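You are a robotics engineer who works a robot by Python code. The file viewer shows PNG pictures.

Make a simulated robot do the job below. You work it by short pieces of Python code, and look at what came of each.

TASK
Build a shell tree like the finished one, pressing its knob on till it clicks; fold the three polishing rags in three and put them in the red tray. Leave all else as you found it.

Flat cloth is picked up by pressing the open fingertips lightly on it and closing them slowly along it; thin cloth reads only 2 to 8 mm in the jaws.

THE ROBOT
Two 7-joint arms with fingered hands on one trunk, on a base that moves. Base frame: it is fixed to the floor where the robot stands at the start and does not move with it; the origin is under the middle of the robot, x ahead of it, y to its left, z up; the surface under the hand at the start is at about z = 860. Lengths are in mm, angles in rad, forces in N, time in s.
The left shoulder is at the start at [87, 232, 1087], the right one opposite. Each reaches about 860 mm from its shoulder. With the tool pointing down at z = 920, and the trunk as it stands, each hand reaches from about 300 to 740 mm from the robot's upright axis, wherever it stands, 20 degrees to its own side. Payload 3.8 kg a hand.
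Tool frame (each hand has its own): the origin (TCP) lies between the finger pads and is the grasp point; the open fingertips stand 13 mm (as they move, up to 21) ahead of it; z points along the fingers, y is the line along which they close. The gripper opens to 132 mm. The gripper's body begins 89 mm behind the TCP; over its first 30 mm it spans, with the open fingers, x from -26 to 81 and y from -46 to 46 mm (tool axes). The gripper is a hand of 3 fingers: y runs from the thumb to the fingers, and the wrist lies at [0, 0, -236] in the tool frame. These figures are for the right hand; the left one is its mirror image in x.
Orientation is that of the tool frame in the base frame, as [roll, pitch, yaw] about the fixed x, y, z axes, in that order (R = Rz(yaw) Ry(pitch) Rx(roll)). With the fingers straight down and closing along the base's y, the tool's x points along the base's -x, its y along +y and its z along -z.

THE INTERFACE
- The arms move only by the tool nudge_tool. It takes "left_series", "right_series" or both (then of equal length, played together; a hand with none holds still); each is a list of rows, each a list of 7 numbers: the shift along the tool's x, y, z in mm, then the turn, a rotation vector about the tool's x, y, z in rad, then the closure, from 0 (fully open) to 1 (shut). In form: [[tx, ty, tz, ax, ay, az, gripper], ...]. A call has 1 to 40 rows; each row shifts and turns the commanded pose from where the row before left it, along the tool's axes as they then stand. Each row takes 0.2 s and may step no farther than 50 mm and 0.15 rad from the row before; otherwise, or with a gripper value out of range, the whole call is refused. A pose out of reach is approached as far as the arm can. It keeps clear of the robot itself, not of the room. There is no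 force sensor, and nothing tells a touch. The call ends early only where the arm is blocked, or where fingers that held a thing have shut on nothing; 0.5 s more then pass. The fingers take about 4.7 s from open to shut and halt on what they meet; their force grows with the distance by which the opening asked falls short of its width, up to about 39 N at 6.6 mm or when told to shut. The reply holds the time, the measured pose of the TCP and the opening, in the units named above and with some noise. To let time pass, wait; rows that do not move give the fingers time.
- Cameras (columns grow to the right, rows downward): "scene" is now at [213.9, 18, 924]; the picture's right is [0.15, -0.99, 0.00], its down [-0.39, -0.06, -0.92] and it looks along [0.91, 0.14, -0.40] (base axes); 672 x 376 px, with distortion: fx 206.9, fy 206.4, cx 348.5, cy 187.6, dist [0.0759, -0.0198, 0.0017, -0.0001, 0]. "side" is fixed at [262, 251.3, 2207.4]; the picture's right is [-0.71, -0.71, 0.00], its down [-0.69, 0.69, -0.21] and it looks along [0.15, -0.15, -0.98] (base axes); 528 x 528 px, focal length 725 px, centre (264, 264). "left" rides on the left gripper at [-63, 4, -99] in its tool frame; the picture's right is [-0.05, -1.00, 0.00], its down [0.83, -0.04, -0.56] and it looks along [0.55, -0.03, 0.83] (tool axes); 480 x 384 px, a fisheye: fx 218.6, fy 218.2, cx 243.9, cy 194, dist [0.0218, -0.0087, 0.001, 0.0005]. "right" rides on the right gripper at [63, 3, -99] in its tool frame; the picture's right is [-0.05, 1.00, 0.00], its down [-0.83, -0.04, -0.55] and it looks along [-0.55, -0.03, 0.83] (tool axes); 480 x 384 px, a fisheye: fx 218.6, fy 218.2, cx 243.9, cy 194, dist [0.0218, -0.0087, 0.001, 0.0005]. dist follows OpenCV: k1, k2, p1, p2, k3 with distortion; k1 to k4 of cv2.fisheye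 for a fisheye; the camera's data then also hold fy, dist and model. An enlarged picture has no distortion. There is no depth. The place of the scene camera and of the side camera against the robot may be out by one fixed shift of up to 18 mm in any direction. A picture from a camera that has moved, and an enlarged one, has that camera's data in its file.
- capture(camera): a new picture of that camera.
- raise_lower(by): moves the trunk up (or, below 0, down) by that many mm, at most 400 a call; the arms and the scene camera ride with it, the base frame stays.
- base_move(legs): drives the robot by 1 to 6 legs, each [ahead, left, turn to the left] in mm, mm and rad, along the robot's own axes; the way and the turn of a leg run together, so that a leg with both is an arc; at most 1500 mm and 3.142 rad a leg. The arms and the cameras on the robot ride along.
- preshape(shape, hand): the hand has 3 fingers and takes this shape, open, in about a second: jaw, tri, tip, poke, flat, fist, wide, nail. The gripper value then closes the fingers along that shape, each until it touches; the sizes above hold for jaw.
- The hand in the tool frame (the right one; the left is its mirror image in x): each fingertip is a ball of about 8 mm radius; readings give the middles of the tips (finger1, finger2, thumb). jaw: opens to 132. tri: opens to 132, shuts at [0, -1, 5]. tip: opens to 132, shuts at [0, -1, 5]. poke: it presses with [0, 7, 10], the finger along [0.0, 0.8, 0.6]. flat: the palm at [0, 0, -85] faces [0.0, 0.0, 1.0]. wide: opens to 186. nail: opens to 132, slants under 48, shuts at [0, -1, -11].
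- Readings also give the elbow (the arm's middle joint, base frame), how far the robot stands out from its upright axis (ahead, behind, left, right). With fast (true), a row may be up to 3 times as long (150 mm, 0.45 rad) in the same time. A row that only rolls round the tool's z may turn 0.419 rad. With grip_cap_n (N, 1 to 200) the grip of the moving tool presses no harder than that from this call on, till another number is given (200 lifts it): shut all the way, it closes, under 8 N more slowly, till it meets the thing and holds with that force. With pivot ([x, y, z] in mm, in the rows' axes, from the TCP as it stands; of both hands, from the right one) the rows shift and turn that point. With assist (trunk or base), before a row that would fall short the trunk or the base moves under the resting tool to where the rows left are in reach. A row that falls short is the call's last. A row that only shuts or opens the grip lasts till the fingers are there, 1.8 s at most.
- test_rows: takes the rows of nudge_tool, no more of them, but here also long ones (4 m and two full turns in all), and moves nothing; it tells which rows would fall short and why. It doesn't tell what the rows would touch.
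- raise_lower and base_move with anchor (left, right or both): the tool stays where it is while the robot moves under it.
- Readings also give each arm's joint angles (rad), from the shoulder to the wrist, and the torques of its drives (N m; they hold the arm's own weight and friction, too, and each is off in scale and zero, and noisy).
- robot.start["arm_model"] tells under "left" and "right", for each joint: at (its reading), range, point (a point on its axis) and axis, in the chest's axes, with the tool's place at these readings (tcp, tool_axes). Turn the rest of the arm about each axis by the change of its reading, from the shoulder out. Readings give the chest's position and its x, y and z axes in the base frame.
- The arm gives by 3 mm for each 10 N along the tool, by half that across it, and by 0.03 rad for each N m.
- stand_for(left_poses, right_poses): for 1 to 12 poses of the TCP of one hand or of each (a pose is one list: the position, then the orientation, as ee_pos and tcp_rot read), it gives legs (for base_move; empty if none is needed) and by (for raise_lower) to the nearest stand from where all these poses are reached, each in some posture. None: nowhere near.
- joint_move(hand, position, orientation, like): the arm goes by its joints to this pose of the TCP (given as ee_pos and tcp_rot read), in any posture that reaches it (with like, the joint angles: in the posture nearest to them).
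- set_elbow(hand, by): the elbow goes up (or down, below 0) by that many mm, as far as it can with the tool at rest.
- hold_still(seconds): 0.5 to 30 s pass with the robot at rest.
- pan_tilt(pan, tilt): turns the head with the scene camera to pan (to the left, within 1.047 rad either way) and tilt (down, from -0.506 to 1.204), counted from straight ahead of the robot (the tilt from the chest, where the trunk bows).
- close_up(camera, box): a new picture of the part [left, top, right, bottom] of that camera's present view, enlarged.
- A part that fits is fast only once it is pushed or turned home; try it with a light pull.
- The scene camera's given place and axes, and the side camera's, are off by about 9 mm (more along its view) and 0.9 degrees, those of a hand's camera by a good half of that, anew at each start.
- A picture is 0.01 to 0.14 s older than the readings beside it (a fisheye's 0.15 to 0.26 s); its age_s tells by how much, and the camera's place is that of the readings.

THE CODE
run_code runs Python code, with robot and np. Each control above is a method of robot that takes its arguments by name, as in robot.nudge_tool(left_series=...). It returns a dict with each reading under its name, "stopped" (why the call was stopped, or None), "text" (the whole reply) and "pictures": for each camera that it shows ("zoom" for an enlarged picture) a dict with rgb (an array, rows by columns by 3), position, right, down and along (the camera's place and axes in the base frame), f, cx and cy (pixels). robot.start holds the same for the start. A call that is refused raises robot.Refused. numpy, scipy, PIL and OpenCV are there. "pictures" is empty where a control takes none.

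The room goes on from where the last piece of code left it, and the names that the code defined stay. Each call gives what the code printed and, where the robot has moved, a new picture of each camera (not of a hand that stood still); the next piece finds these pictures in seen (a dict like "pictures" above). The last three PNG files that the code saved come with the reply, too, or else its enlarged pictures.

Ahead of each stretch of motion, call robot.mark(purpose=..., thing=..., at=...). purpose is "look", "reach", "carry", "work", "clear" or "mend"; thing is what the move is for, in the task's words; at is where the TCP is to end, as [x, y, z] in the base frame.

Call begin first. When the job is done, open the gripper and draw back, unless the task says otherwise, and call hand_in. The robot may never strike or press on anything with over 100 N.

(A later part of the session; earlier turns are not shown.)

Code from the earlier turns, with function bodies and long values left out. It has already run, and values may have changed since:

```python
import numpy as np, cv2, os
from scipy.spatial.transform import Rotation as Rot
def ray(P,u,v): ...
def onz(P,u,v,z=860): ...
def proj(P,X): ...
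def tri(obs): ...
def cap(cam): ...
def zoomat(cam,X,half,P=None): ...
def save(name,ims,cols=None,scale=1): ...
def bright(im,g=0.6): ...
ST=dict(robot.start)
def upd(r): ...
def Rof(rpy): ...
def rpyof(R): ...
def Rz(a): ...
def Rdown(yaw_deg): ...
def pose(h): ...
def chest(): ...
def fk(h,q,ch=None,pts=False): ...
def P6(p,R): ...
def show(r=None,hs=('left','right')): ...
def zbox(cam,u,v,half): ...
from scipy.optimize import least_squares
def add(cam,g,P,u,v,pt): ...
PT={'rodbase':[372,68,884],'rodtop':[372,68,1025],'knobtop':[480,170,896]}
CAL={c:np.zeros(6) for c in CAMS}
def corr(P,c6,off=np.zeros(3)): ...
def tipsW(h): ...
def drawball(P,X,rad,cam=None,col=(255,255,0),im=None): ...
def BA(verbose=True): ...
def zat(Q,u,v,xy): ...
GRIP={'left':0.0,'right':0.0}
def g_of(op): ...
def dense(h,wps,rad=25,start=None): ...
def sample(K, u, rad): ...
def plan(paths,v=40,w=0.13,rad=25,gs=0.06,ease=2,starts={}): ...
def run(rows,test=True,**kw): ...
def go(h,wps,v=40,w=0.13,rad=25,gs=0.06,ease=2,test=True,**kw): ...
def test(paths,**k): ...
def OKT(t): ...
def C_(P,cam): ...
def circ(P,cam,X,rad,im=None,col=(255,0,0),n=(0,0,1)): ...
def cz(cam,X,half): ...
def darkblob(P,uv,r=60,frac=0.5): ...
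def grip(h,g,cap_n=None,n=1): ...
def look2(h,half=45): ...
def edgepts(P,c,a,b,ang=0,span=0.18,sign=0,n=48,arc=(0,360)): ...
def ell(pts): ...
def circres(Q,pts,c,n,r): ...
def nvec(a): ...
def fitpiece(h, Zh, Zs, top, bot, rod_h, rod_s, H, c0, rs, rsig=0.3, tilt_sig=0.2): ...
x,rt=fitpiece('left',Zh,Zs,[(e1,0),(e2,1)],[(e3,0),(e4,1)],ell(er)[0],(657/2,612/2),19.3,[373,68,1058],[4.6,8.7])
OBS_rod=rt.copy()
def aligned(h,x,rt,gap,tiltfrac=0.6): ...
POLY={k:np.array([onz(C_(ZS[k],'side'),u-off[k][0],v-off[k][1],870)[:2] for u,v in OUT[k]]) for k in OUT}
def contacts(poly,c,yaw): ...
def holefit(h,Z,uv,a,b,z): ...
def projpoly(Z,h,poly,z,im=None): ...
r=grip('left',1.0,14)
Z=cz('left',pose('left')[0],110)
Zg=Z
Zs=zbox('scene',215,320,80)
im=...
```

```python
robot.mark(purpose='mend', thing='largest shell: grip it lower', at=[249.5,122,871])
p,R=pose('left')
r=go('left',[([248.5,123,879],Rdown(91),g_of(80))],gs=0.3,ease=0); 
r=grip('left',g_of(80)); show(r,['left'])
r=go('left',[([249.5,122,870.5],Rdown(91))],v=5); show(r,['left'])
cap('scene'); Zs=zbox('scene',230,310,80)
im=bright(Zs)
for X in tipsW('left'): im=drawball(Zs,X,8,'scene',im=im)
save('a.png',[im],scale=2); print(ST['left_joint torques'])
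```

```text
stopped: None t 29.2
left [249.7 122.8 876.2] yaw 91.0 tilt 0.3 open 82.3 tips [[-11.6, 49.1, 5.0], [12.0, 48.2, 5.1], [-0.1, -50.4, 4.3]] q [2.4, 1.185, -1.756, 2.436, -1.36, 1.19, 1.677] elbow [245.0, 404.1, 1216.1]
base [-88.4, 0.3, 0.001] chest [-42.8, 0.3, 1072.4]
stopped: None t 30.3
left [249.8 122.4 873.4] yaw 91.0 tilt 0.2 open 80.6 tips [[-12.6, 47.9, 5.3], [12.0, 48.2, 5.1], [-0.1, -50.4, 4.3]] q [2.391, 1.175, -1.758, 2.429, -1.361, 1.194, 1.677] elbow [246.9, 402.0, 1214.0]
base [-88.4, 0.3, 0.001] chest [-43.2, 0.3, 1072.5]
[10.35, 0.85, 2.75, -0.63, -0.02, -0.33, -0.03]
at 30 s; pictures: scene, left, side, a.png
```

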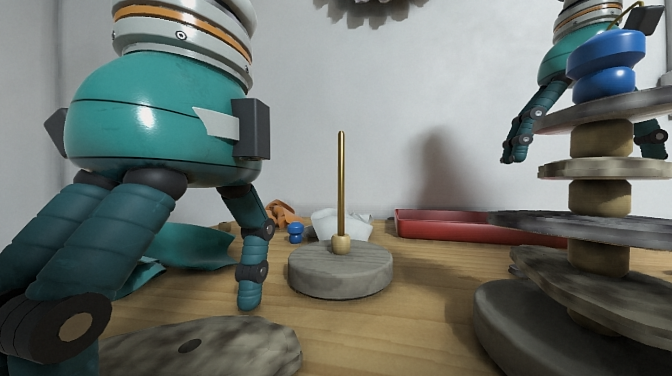

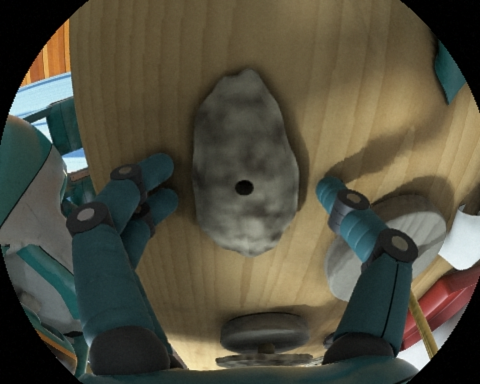

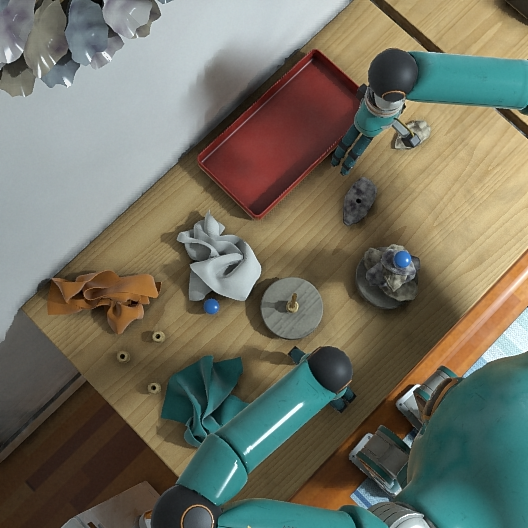

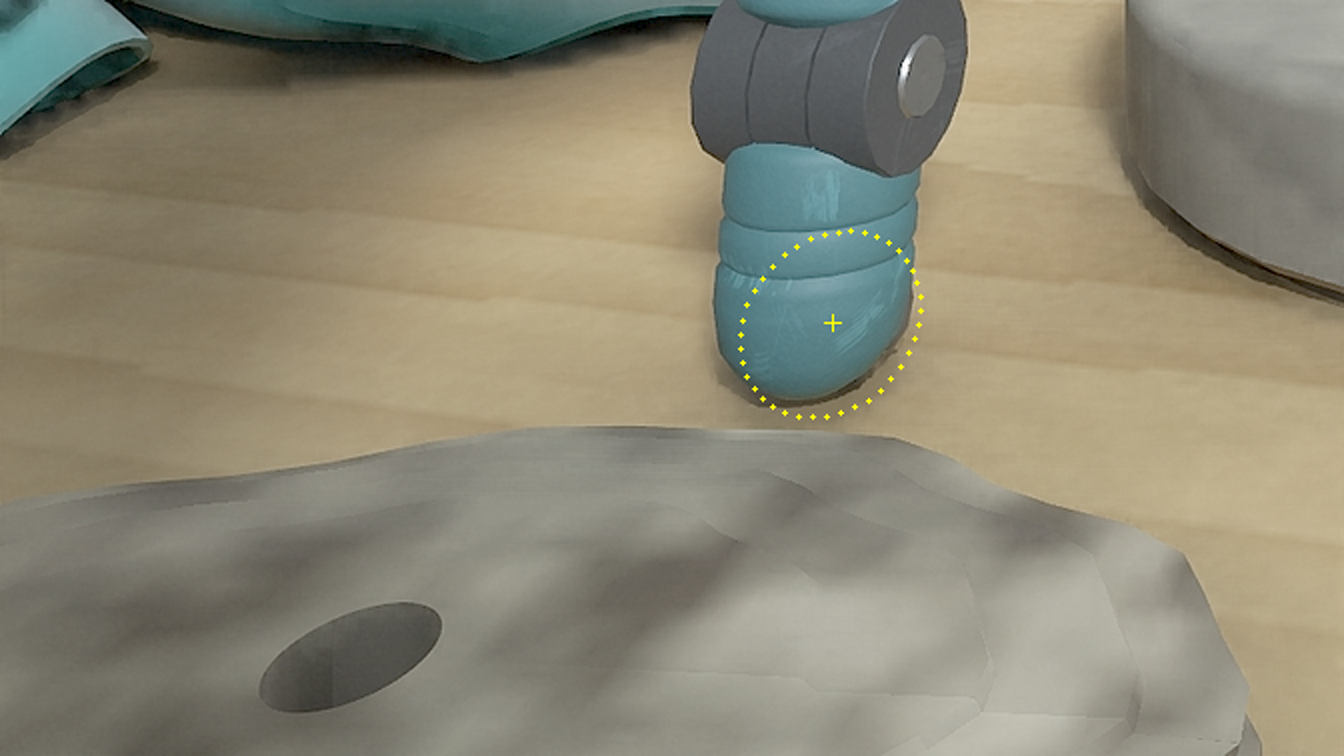

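```python
r=grip('left',1.0,8); show(r,['left'])
Z=cz('left',pose('left')[0],110)
im=bright(Z,.75)
for X in tipsW('left'): im=drawball(Z,X,8,'left',im=im)
cap('scene'); Zs=zbox('scene',215,320,80)
save('a.png',[im,bright(Zs)],scale=1.3)
```

```text
stopped: None t 33.0
left [249.3 121.5 874. ] yaw 91.0 tilt 0.2 open 55.4 tips [[-12.2, 37.0, 4.6], [12.4, 36.3, 5.1], [-0.6, -35.8, 3.9]] q [2.393, 1.175, -1.756, 2.431, -1.361, 1.192, 1.679] elbow [247.0, 402.1, 1215.0]
base [-88.4, 0.3, 0.001] chest [-43.2, 0.1, 1072.4]
at 33 s; pictures: scene, left, side, a.png
```

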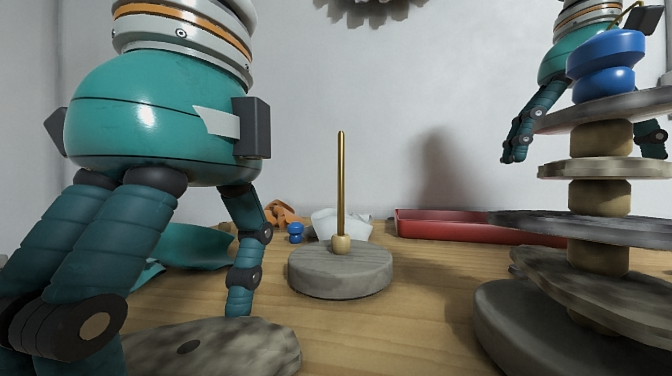

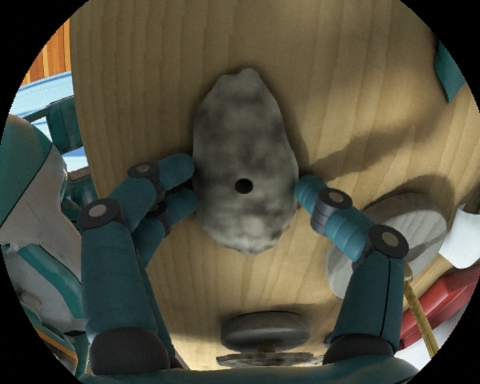

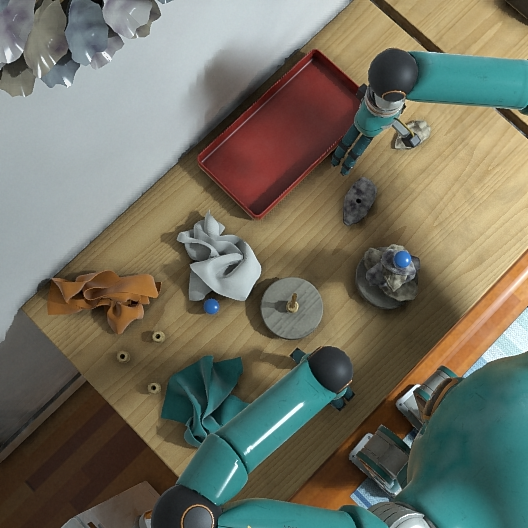

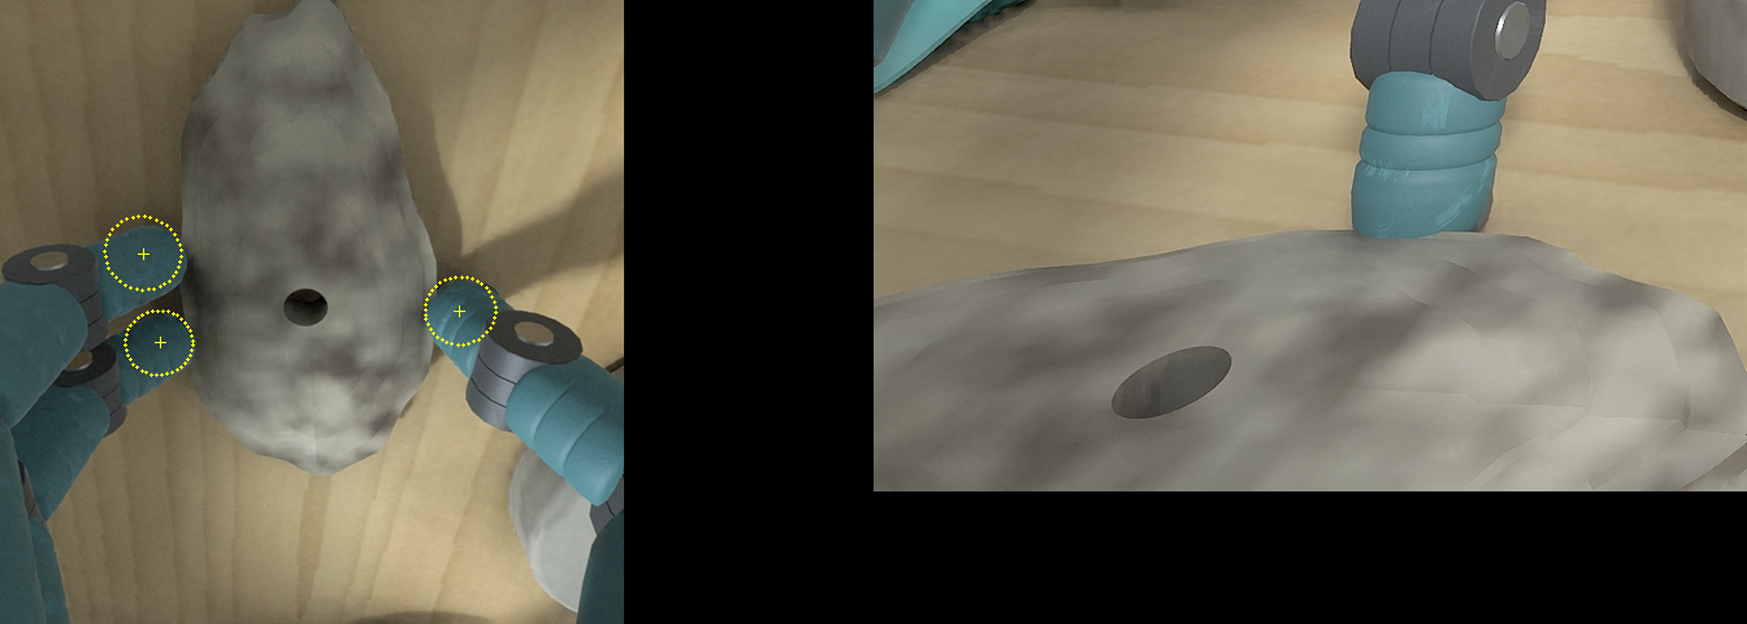

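```python
CMD={'left':(np.array([249.5,122,870.6]),Rdown(91)),'right':pose('right')}
def sync(*hs):
    for h in hs or('left','right'): CMD[h]=pose(h)
_plan=plan
def plan(paths,v=40,w=0.13,rad=25,gs=0.06,ease=2,starts=None):
    return _plan(paths,v,w,rad,gs,ease,starts or CMD)
def run(rows,test=True,**kw):
    N=len(next(iter(rows.values())))
    for s in range(0,N,40):
        a={h+'_series':rows[h][s:s+40] for h in rows}
        if test:
            t=robot.test_rows(**a)['text']
            if not OKT(t): print('TEST:',t); raise RuntimeError('would fall short')
        r=upd(robot.nudge_tool(**a,**kw))
        for h in rows:
            GRIP[h]=a[h+'_series'][-1][6]; p,R=CMD[h]
            for w in a[h+'_series']: p=p+R@np.array(w[:3]); R=R@Rot.from_rotvec(w[3:6]).as_matrix()
            CMD[h]=(p,R)
        if r['stopped'] or 'short' in r['text']:
            print('STOP:',r['stopped'],r['text'][-300:]); sync(*rows); return r
    for h in rows:
        e=pose(h)[0]-CMD[h][0]; ang=Rot.from_matrix(pose(h)[1].T@CMD[h][1]).magnitude()
        if np.linalg.norm(e)>1.5 or ang>0.015: print('  ',h,'measured - commanded',e,'ang %.3f'%ang)
    return r
robot.mark(purpose='carry', thing='largest shell onto the rod', at=[376,60,948])
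r=go('left',[([249.5,122,895],)],v=8); show(r,['left'])
Z=cz('left',pose('left')[0],110)
cap('scene'); Zs=zbox('scene',200,300,130)
save('a.png',[bright(Z),bright(Zs)],scale=1.3)
```

```text
stopped: None t 34.5
left [249.1 122.1 895.7] yaw 91.0 tilt 0.1 open 54.4 tips [[-11.5, 36.4, 4.7], [12.4, 36.3, 5.1], [-0.6, -35.8, 3.9]] q [2.431, 1.199, -1.717, 2.423, -1.286, 1.232, 1.651] elbow [238.8, 406.1, 1224.0]
base [-88.4, 0.3, 0.001] chest [-42.8, 0.3, 1072.4]
at 35 s; pictures: scene, left, side, a.png
```

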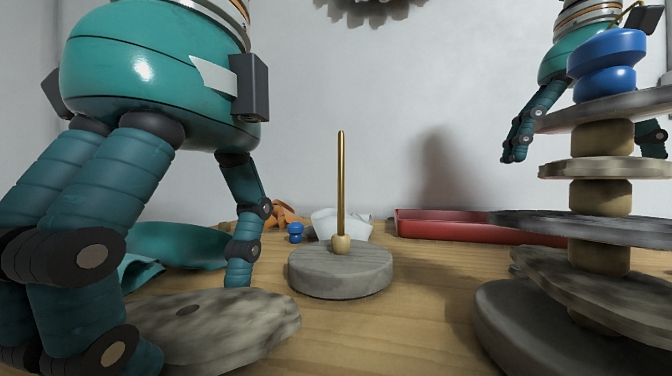

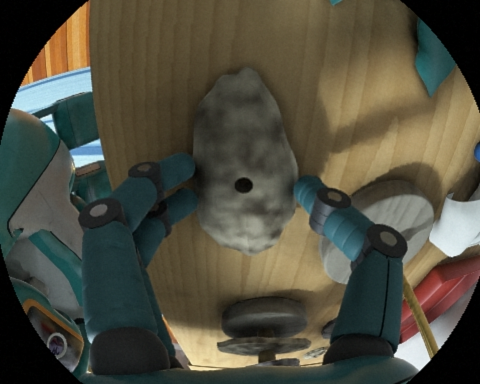

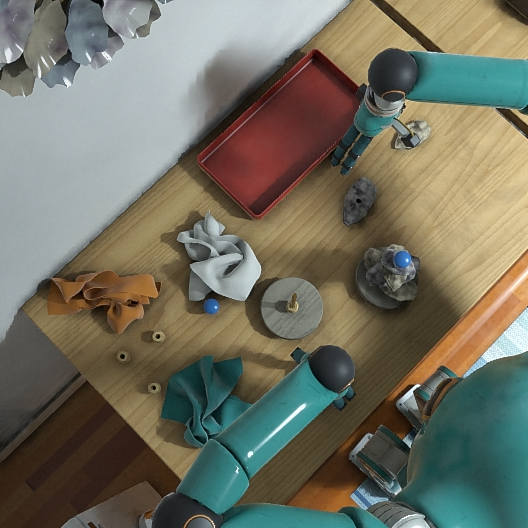

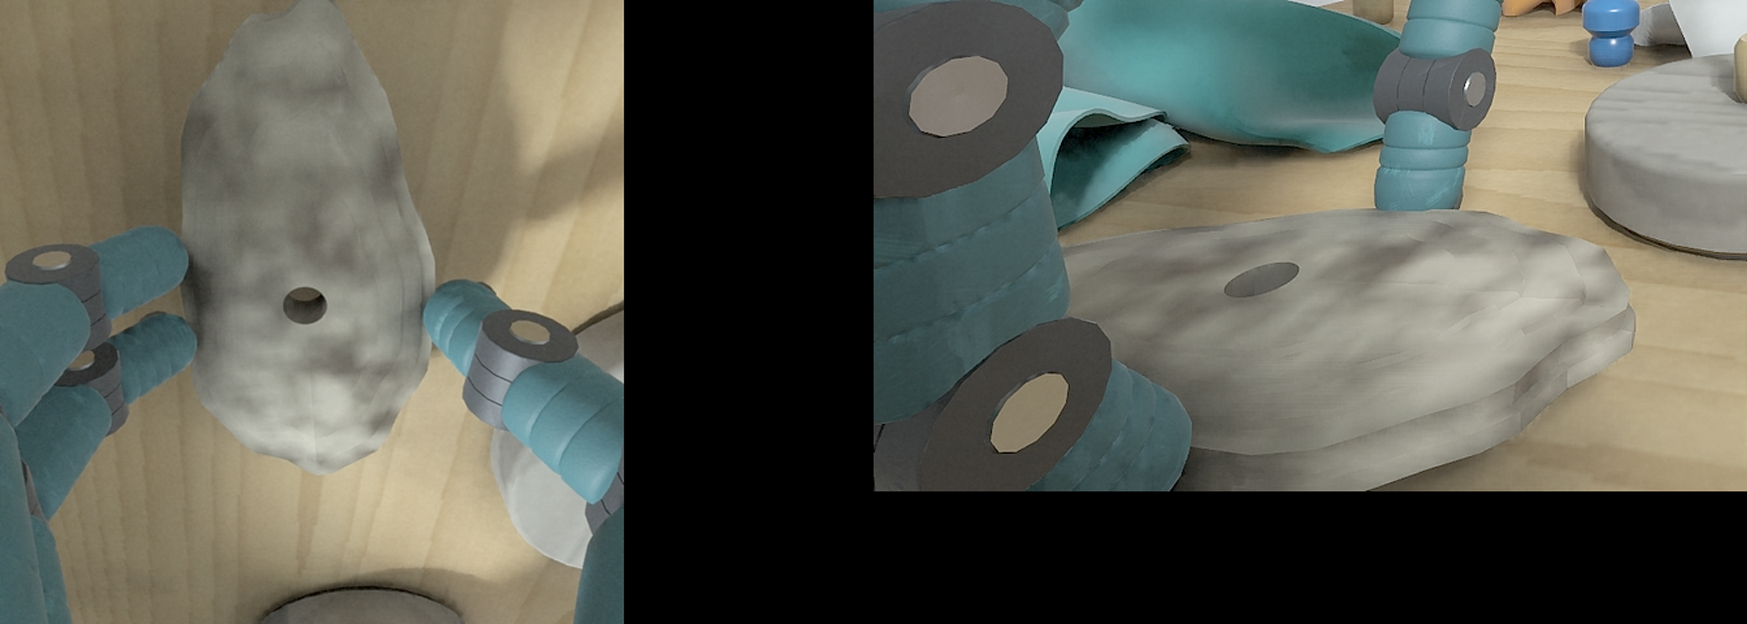

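```python
RODT={'left':rt-x[5:8]}
def intool(h,Z,uv,ztool):
    p,R=pose(h); o,d=ray(C_(Z,h),*uv); o=R.T@(o-p); d=R.T@d; return o+d*(ztool-o[2])/d[2]
Zq=cz('left',pose('left')[0],30); u0=proj(C_(Zq,'left'),pose('left')[0]+[-1,-1,-1.5]); 
def findhole(Z,guess,rpx):
    g=cv2.GaussianBlur(Z['rgb'].astype(np.float32).mean(2),(0,0),1)
    k=np.zeros((2*int(rpx*1.5)+1,)*2,np.float32); c=int(rpx*1.5)
    yy,xx=np.mgrid[-c:c+1,-c:c+1]; rr=np.hypot(xx,yy/0.87)
    k[rr<rpx*.92]=-1/(rr<rpx*.92).sum(); m=(rr>rpx*1.08)&(rr<rpx*1.35); k[m]=1/m.sum()
    s=cv2.filter2D(g,-1,k); Y,X=np.mgrid[:g.shape[0],:g.shape[1]]; s[np.hypot(X-guess[0],Y-guess[1])>2.2*rpx]=-1e9
    y,x=np.unravel_index(np.argmax(s),s.shape); return np.array([x+.5,y+.5])
rpx=5*Zq['f']/118
c=findhole(Zq,u0,rpx); e=edgepts(Zq,c,rpx,rpx*.85,sign=1,span=.2); print(rpx,ell(e))
ht=intool('left',Zq,ell(e)[0],1.5); print('hole top in tool',ht)
hb=ht+[0,0,11.7]
Rt=Rdown(0); pt=RODT['left']+[0,0,7]-Rt@hb; print(pt)
r=go('left',[([252,120,960],Rdown(80)),([296,96,1056],Rdown(35)),(pt+[-8,2,6],Rt),(pt,)],v=[30,30,25,8],w=0.12,rad=35); show(r,['left'])
Zh,Zs=look2('left',50)
save('a.png',[circ(Zh,'left',RODT['left'],2.4)],scale=1.5); save('b.png',[circ(Zs,'scene',rt,2.4)],scale=2)
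```

```text
73.01694915254237 (array([223.3, 205. ]), 63.19721984863281, 74.28905487060547, 89.25642395019531)
hole top in tool [-1.9  1.2  1.5]
[ 374.    60.9 1047.2]
stopped: None t 38.5
left [ 374.9   61.  1046.7] yaw -0.1 tilt 0.4 open 54.4 tips [[-11.5, 36.4, 4.7], [12.4, 36.3, 5.1], [-0.6, -35.8, 3.9]] q [2.419, 0.96, -1.37, 1.696, -1.096, 1.698, -0.269] elbow [273.1, 337.0, 1233.2]
base [-88.4, 0.3, 0.001] chest [-43.1, -0.2, 1073.2]
at 39 s; pictures: scene, left, side, a.png, b.png
```

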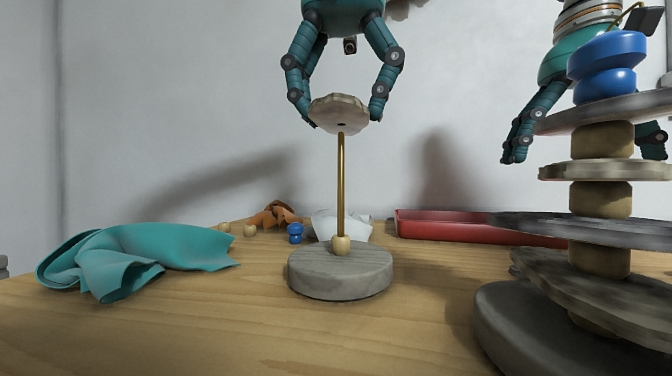

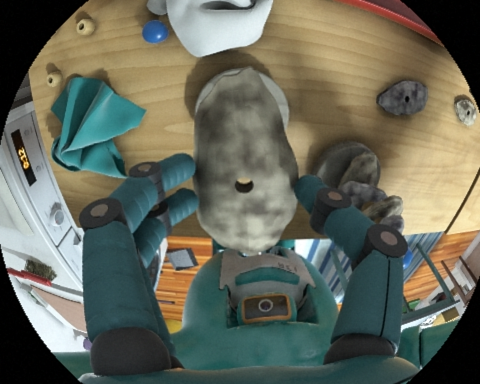

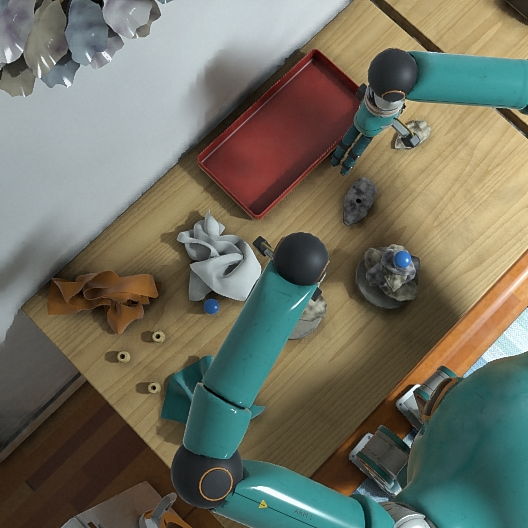

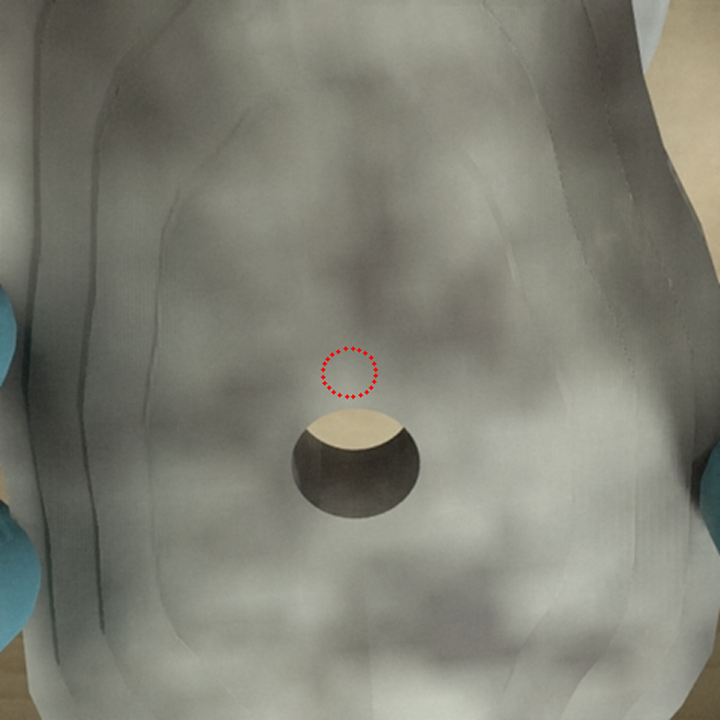

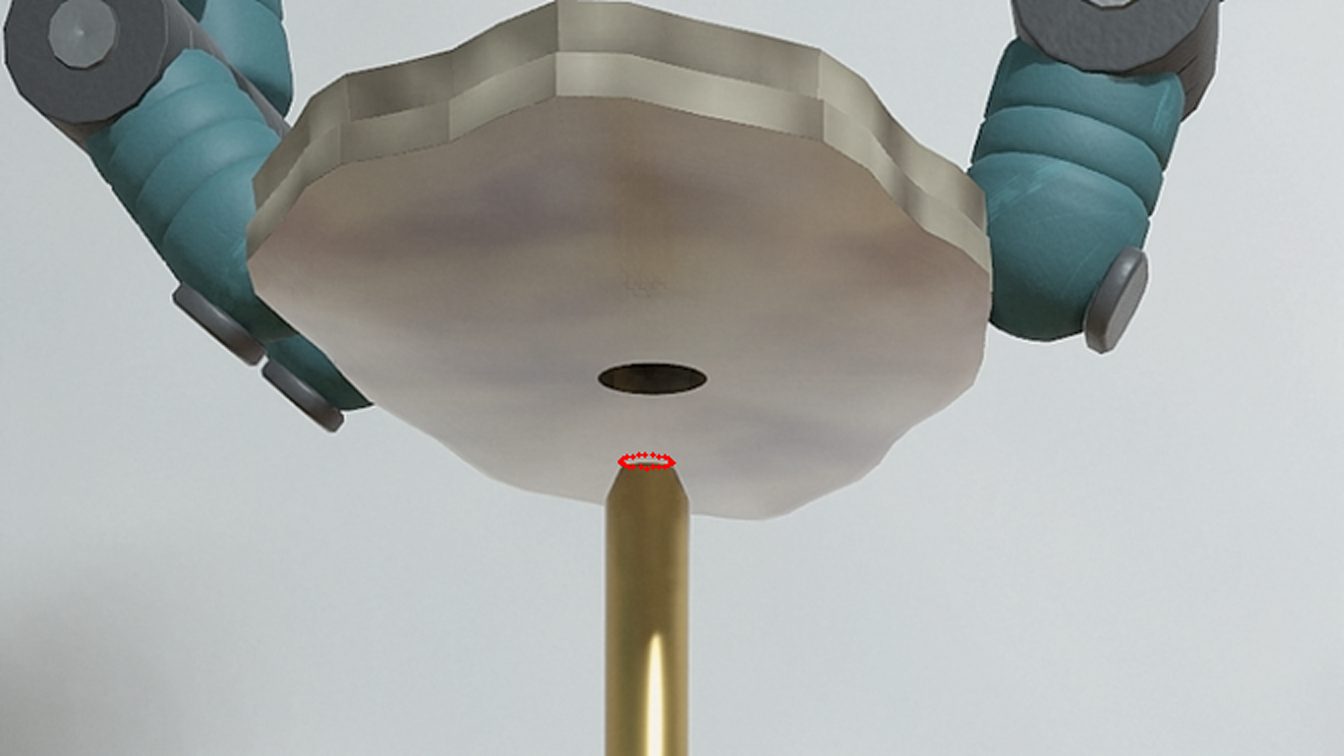

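```python
def thread(h,dxy=(0,0),down=24,gap=7):
    p,R=CMD[h]; q=p+[dxy[0],dxy[1],0]
    r=go(h,[(q+[0,0,-(gap-2)],R),(q+[0,0,-down],)],v=6,rad=2); show(r,[h])
    Zh,Zs=look2(h,50); save('a.png',[bright(Zh),bright(Zs)])
thread('left',(-0.5,0.4),24)
```

```text
stopped: None t 40.2
left [ 373.6   61.2 1022.3] yaw -0.1 tilt 0.4 open 54.4 tips [[-11.5, 36.4, 4.7], [12.4, 36.3, 5.1], [-0.6, -35.8, 3.9]] q [2.379, 0.965, -1.381, 1.747, -1.127, 1.655, -0.248] elbow [277.0, 341.0, 1222.0]
base [-88.4, 0.3, 0.001] chest [-43.1, -0.2, 1073.2]
at 40 s; pictures: scene, left, side, a.png
```

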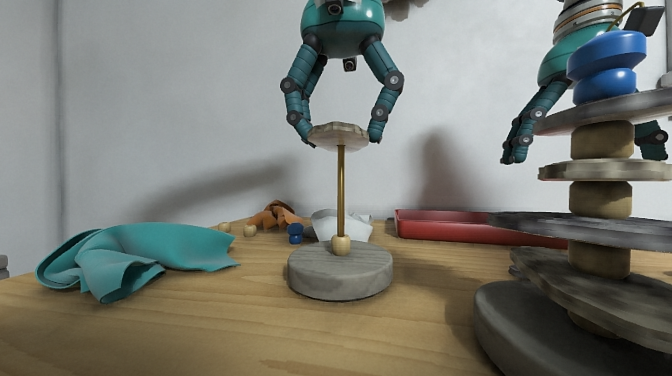

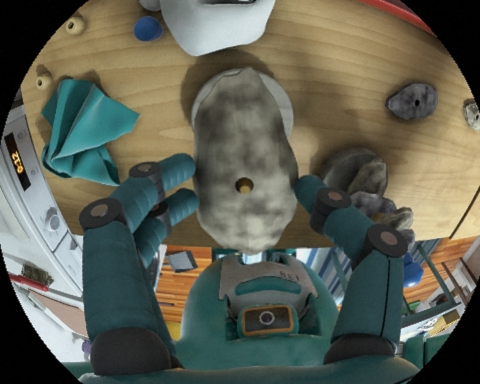

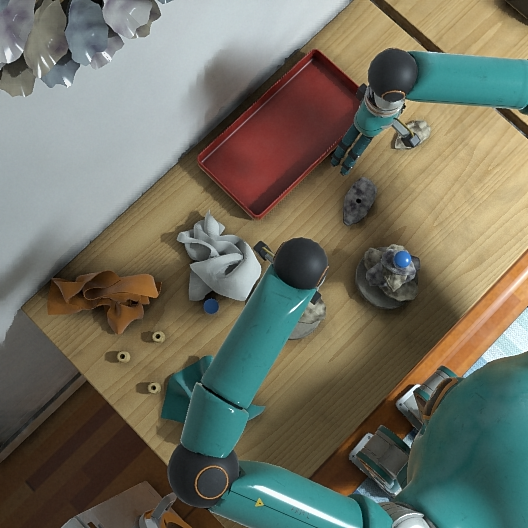

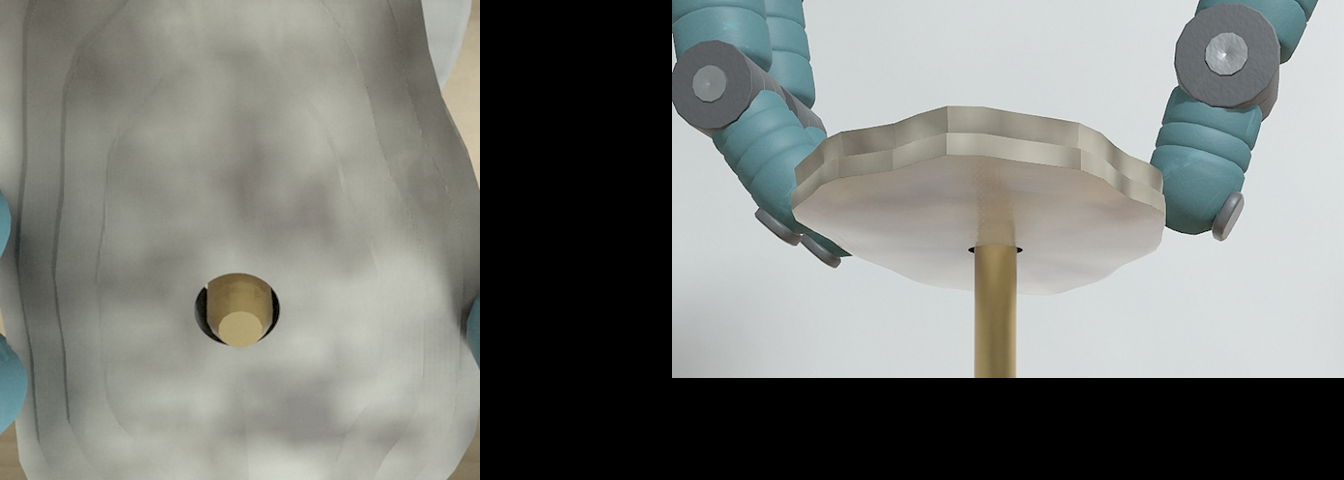

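```python
p,R=CMD['left']
r=go('left',[([p[0]+0.2,p[1],944],)],v=18)
robot.mark(purpose='clear', thing='largest shell on the rod', at=[p[0],p[1],944])
r=grip('left',g_of(74))
robot.mark(purpose='reach', thing='second spacer', at=[511,272,876])
r=go('left',[([p[0]+4,p[1],975],),([435,66,985],None,g_of(66)),([500,230,970],None,g_of(50)),([511,271,922],Rdown(0),g_of(50))],rad=40); show(r,['left'])
def seehole(h,X,r_mm,half=40,name='a.png'):
    Z=cz(h,X,half); Q=C_(Z,h); u0=proj(Q,X)
    a=np.linalg.norm(proj(Q,X+r_mm*Q['right'])-u0); c=findhole(Z,u0,a)
    e=edgepts(Z,c,a,a*.9,sign=1,span=.25); E=ell(e); Y=onz(Q,*E[0],X[2])
    ring=np.array([onz(Q,*q,X[2]) for q in e]); rad=np.linalg.norm(ring-Y,axis=1).mean()
    im=circ(Z,h,X,r_mm)
    for q in e: cv2.circle(im,(int(q[0]),int(q[1])),1,(0,255,0),-1)
    if name: save(name,[im])
    print('hole seen at',Y,'radius %.2f'%rad,' height by size %.1f'%(Q['position'][2]-(Q['position'][2]-X[2])*r_mm/rad))
    return Y,Z,E[0]
Y,Z,uv=seehole('left',PT['sp2'],4.64); add('left','l3',Z,*uv,'sp2')
```

```text
stopped: None t 45.8
left [511.5 271.2 921.6] yaw -0.2 tilt 0.3 open 50.7 tips [[-12.4, 33.9, 5.1], [12.0, 32.9, 4.2], [-0.5, -33.9, 3.5]] q [2.103, 1.206, -1.491, 1.384, -1.328, 1.566, -0.941] elbow [256.1, 424.1, 1154.0]
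base [-88.4, 0.3, 0.001] chest [-42.9, -0.1, 1071.2]
hole seen at [514.4 274.8 882.1] radius 4.65  height by size 882.5
at 46 s; pictures: scene, left, side, a.png
```

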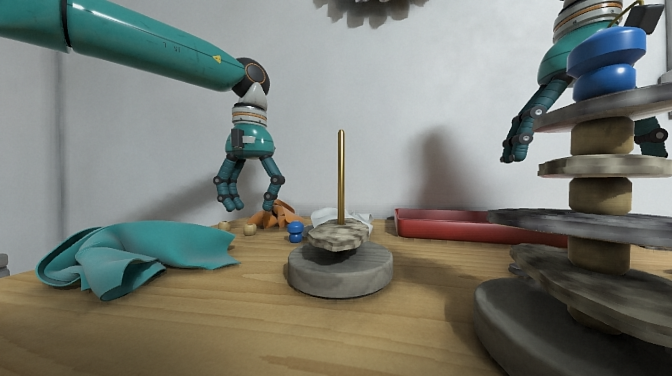

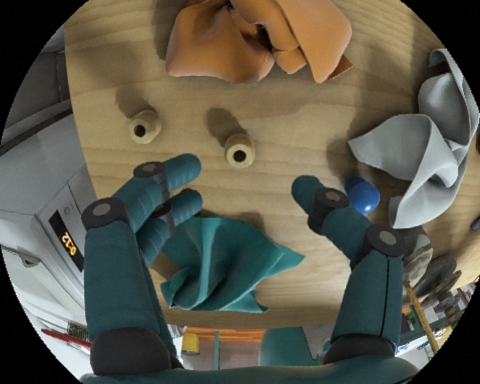

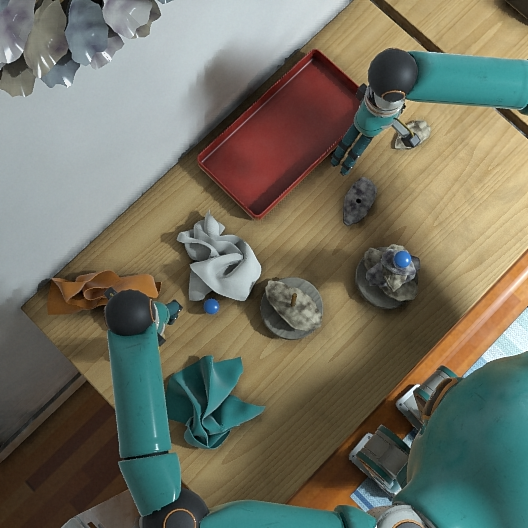

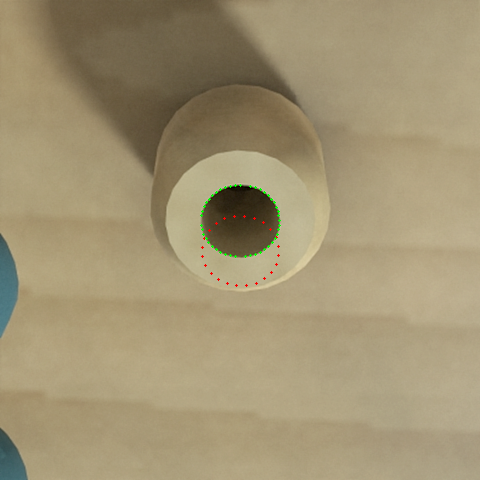

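```python
def take_spacer(Y,ztop):
    t=np.array([Y[0]+0.6,Y[1]-2.3,ztop-4.2])
    r=go('left',[(t+[0,0,22],Rdown(0)),(t,)],v=16)
    r=grip('left',1.0,12); show(r,['left'])
    p,R=pose('left'); zt=p[2]-ztop
    Z=cz('left',p+[0,1,-zt],30); Q=C_(Z,'left'); X=p+[0,1,-zt]; u0=proj(Q,X); a=4.64*Z['f']/113
    e=edgepts(Z,findhole(Z,u0,a),a,a*.82,sign=1,span=.2); ht=intool('left',Z,ell(e)[0],zt); print('hole top in tool',ht,ell(e))
    im=bright(Z,.75)
    for q in e: cv2.circle(im,(int(q[0]),int(q[1])),1,(0,255,0),-1)
    save('c.png',[im]); return ht
ht=take_spacer(Y,882.4)
def over_rod(hb,via,h='left',Rt=None,gap=8):
    Rt=Rdown(0) if Rt is None else Rt
    pt=RODT[h]+[0,0,gap]-Rt@hb
    d=np.array(via[-1][0][:2])-pt[:2]; d=d/np.linalg.norm(d)
    r=go(h,via+[(pt+[8*d[0],8*d[1],6],Rt),(pt,)],v=[35]*len(via)+[28,8],w=0.12,rad=35); show(r,[h])
    Zh,Zs=look2(h,50)
    save('a.png',[circ(Zh,h,RODT[h],2.4)],scale=1.5); save('b.png',[circ(Zs,'scene',rt,2.4)],scale=2)
    return Zh,Zs
assert 9<ST['left_opening']<19 and np.hypot(*ht[:2])<5
robot.mark(purpose='carry', thing='second spacer onto the rod', at=[376,60,950])
Zh,Zs=over_rod(ht+[0,0,19.3],[([514,270,950],),([440,160,1060],)])
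```

```text
stopped: None t 50.0
left [515.1 271.7 878.2] yaw -0.3 tilt 0.2 open 12.2 tips [[-12.0, 4.3, 3.3], [12.5, 16.7, 5.4], [0.6, -14.2, 3.5]] q [2.044, 1.189, -1.531, 1.391, -1.351, 1.473, -0.942] elbow [260.0, 424.1, 1139.1]
base [-88.4, 0.3, 0.001] chest [-43.0, 0.1, 1072.2]
hole top in tool [ 5.8  2.  -4.2] (array([224.1, 310.6]), 53.139068603515625, 69.12137603759766, 96.03860473632812)
Traceback (most recent call last):
  File "code38", line 21, in <module>
    assert 9<ST['left_opening']<19 and np.hypot(*ht[:2])<5
           ^^^^^^^^^^^^^^^^^^^^^^^^^^^^^^^^^^^^^^^^^^^^^^^
AssertionError
at 50 s; pictures: scene, left, side, c.png
```

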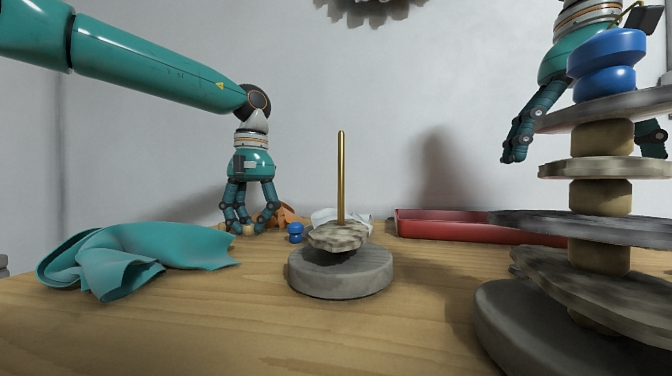

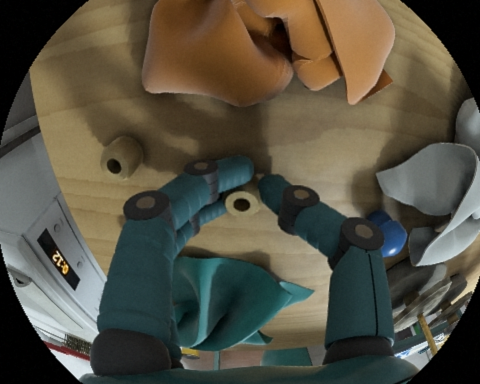

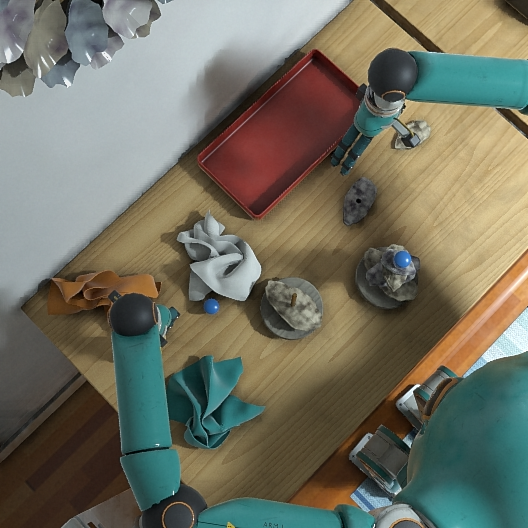

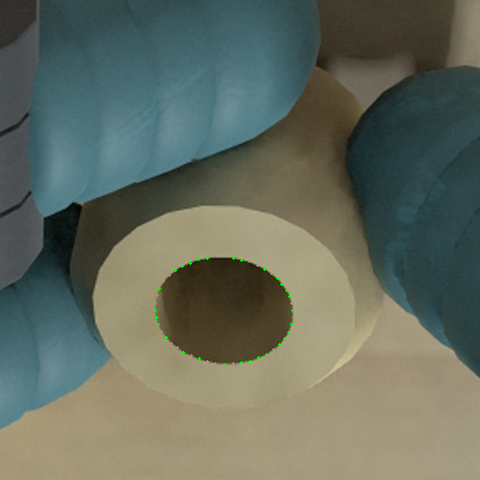

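```python
robot.mark(purpose='carry', thing='second spacer onto the rod', at=[380,60,950])
Zh,Zs=over_rod(ht+[0,0,19.3],[([514,270,950],),([440,160,1060],)],gap=10)
```

```text
stopped: None t 53.4
left [ 381.7   59.3 1052.2] yaw -0.1 tilt 0.2 open 9.5 tips [[-11.9, 5.4, 5.2], [12.5, 16.7, 5.4], [-0.6, -14.1, 3.2]] q [2.445, 0.948, -1.391, 1.655, -1.086, 1.703, -0.297] elbow [272.1, 332.1, 1237.0]
base [-88.4, 0.3, 0.001] chest [-43.0, -0.0, 1071.9]
at 53 s; pictures: scene, left, side, a.png, b.png
```

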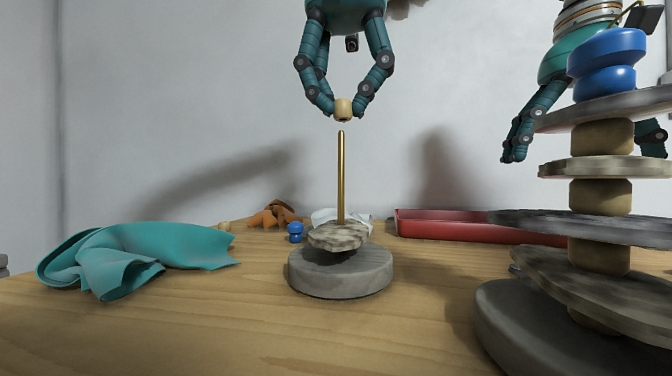

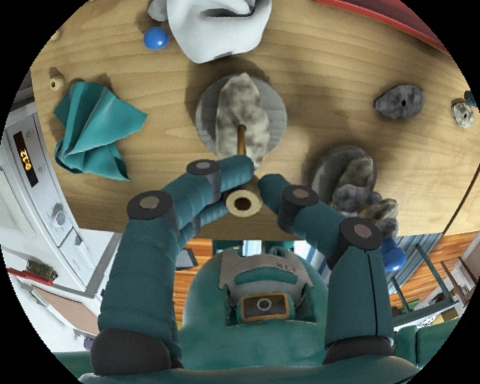

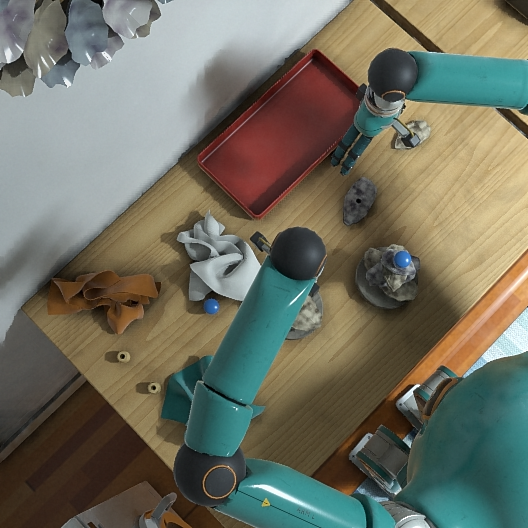

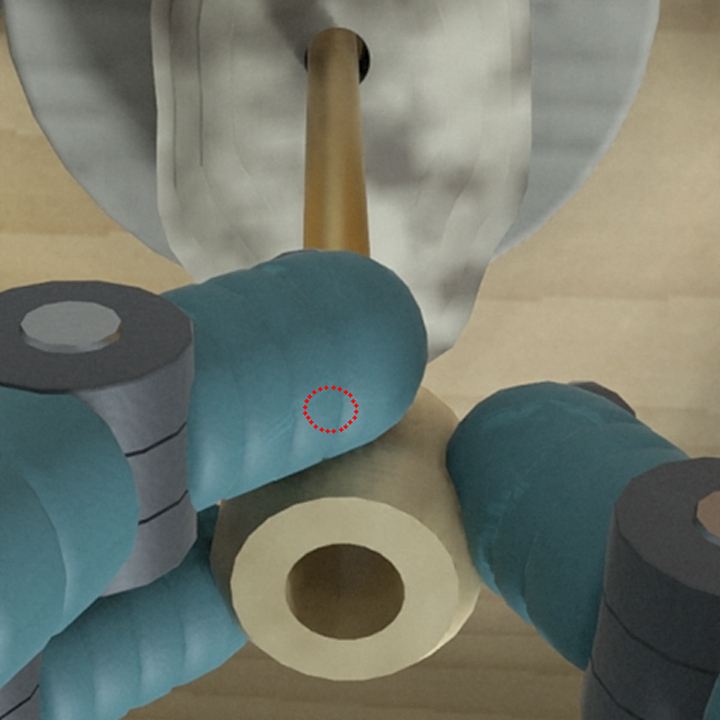

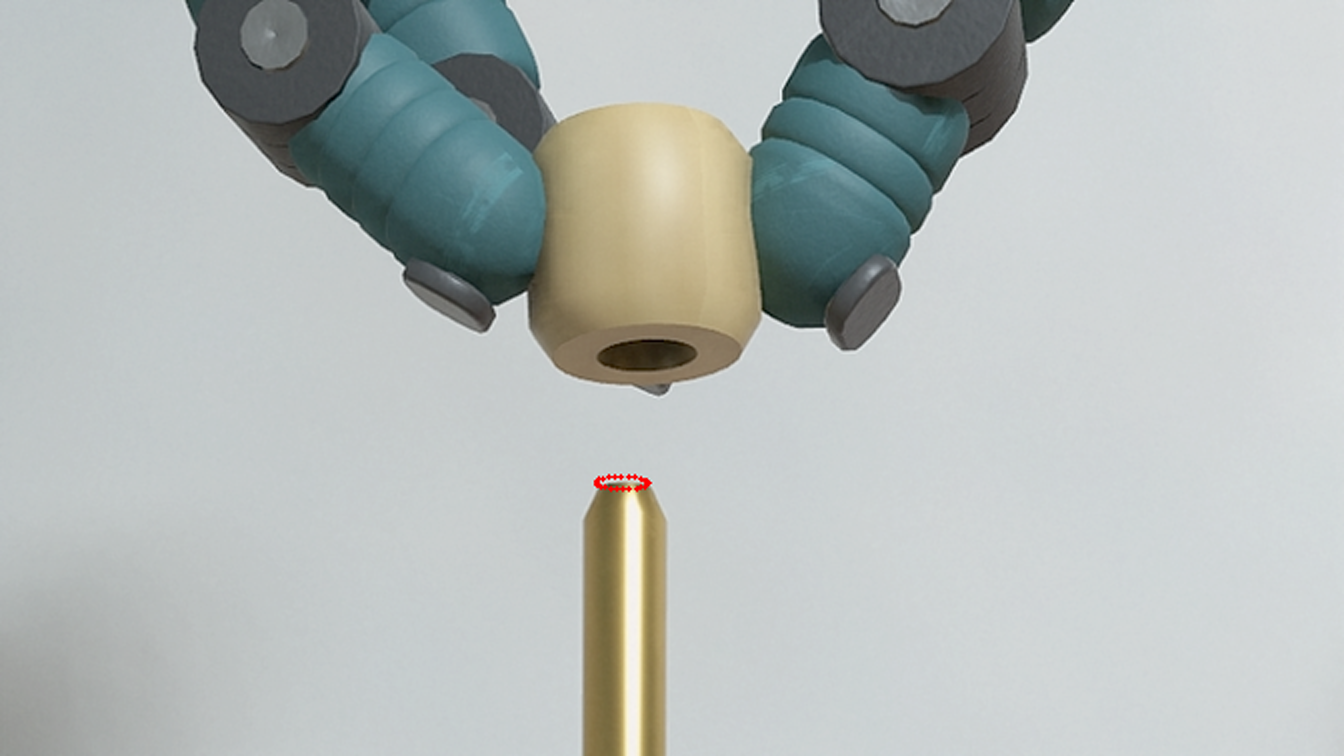

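```python
HOFF={'left':x[5:8].copy()}
def fitpiece(h,Zh,Zs,top,bot,rod_h,rod_s,H,c0,rs,rsig=0.1,tilt_sig=0.2,off0=None,osig=0.5):
    o,d=ray(corr(Zs,CAL['scene']),*rod_s); rt_=o+d*((OBS_rod-o)@d)
    off0=HOFF.get(h,np.zeros(3)) if off0 is None else off0
    def res(x):
        c,a,off,Hh,r=x[:3],x[3:5],x[5:8],x[8],x[9:]
        n=nvec(a); Qh=corr(Zh,CAL[h],off); Qs=corr(Zs,CAL['scene']); out=[]
        for pts,i in top: out+=list(circres(Qh,pts,c+n*Hh,n,r[i])/0.05/np.sqrt(len(pts)/8))
        for pts,i in bot: out+=list(circres(Qs,pts,c,n,r[i])/0.08/np.sqrt(len(pts)/8))
        if rod_h is not None:
            o,d=ray(Qh,*rod_h); e=(rt_-o)-d*((rt_-o)@d); out+=list(e/0.1)
        out+=list((off-off0)/osig)+[(Hh-H)/0.3]+list((r-np.array(rs))/rsig)+list(a/tilt_sig)
        return np.array(out)
    s=least_squares(res,np.r_[c0,0,0,off0,H,rs]); x=s.x
    print('bottom centre',x[:3].round(2).tolist(),'axis tilt deg (x,y)',np.degrees(x[3:5]),'hand off',x[5:8],'H',round(x[8],2),'radii',x[9:].round(2).tolist(),'cost',round(s.cost,1))
    print('rod top',rt_.round(2).tolist(),'rod - piece',(rt_-x[:3]).round(2).tolist())
    return x,rt_
e1=edgepts(Zh,np.array([345,592])/1.5,39.5,32,sign=1); e2=edgepts(Zh,np.array([345,588])/1.5,76,61,span=0.06)
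e3=edgepts(Zs,np.array([647,355])/2,25,8,sign=1); e4=edgepts(Zs,np.array([647,354])/2,48,15.5,span=0.15)
for e in(e1,e2,e3,e4): print(len(e),ell(e))
x2,rt2=fitpiece('left',Zh,Zs,[(e1,0),(e2,1)],[(e3,0),(e4,1)],None,(624.5/2,486/2),19.25,[373,66,1034],[4.64,8.82])
```

```text
44 (array([229.9, 394.4]), 32.06877136230469, 39.966712951660156, 94.59312438964844)
45 (array([230.1, 392.6]), 60.93247604370117, 76.03546905517578, 94.25193786621094)
46 (array([323.5, 177.8]), 8.132359504699707, 24.89124298095703, 87.3523941040039)
29 (array([323.6, 177.3]), 15.562363624572754, 47.30509948730469, 87.28588104248047)
bottom centre [367.04, 63.06, 1031.94] axis tilt deg (x,y) [0.2 8.1] hand off [-6.6  5.1 -2.4] H 18.99 radii [4.89, 9.26] cost 1793.7
rod top [373.37, 65.62, 1023.7] rod - piece [6.33, 2.56, -8.23]
at 53 s; pictures: none, as the robot has not moved
```

```python
print(HOFF, Zh['position'], pose('left')[0], Zs['position'], Zh['f'], Zs['f'])
Qh=corr(Zh,CAL['left'],HOFF['left']); Qs=corr(Zs,CAL['scene'])
for z in [1050,1052,1054,1056]:
    c=onz(Qh,*ell(e2)[0],z); print(z,c,np.linalg.norm(np.array([onz(Qh,*q,z) for q in e2])-c,axis=1).mean())
for xx in [370,373,376]:
    o,d=ray(Qs,*ell(e4)[0]); c=o+d*(xx-o[0])/d[0]; print(c, ell(e4)[2]*((c-o)@Qs['along'])/Zs['f'])
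im=bright(Zs)
for q in np.r_[e3,e4]: cv2.circle(im,(int(q[0]),int(q[1])),0,(0,255,0),-1)
save('a.png',[im[100:280,220:420]],scale=5)
```

```text
{'left': array([-2.6,  3.8, -2.9])} [ 444.6   62.2 1151.1] [ 381.7   59.3 1052.2] [128.5  22.4 973.5] 996.0 1250.5
1050 [ 371.3   64.4 1050. ] 9.256217701777263
1052 [ 372.8   64.5 1052. ] 9.066190165566796
1054 [ 374.3   64.6 1054. ] 8.876162629356331
1056 [ 375.8   64.7 1056. ] 8.686135093145866
[ 370.    62.8 1034.6] 8.586193496367766
[ 373.    63.5 1035.5] 8.701208684347892
[ 376.    64.1 1036.4] 8.81622387232802
at 53 s; pictures: a.png
```

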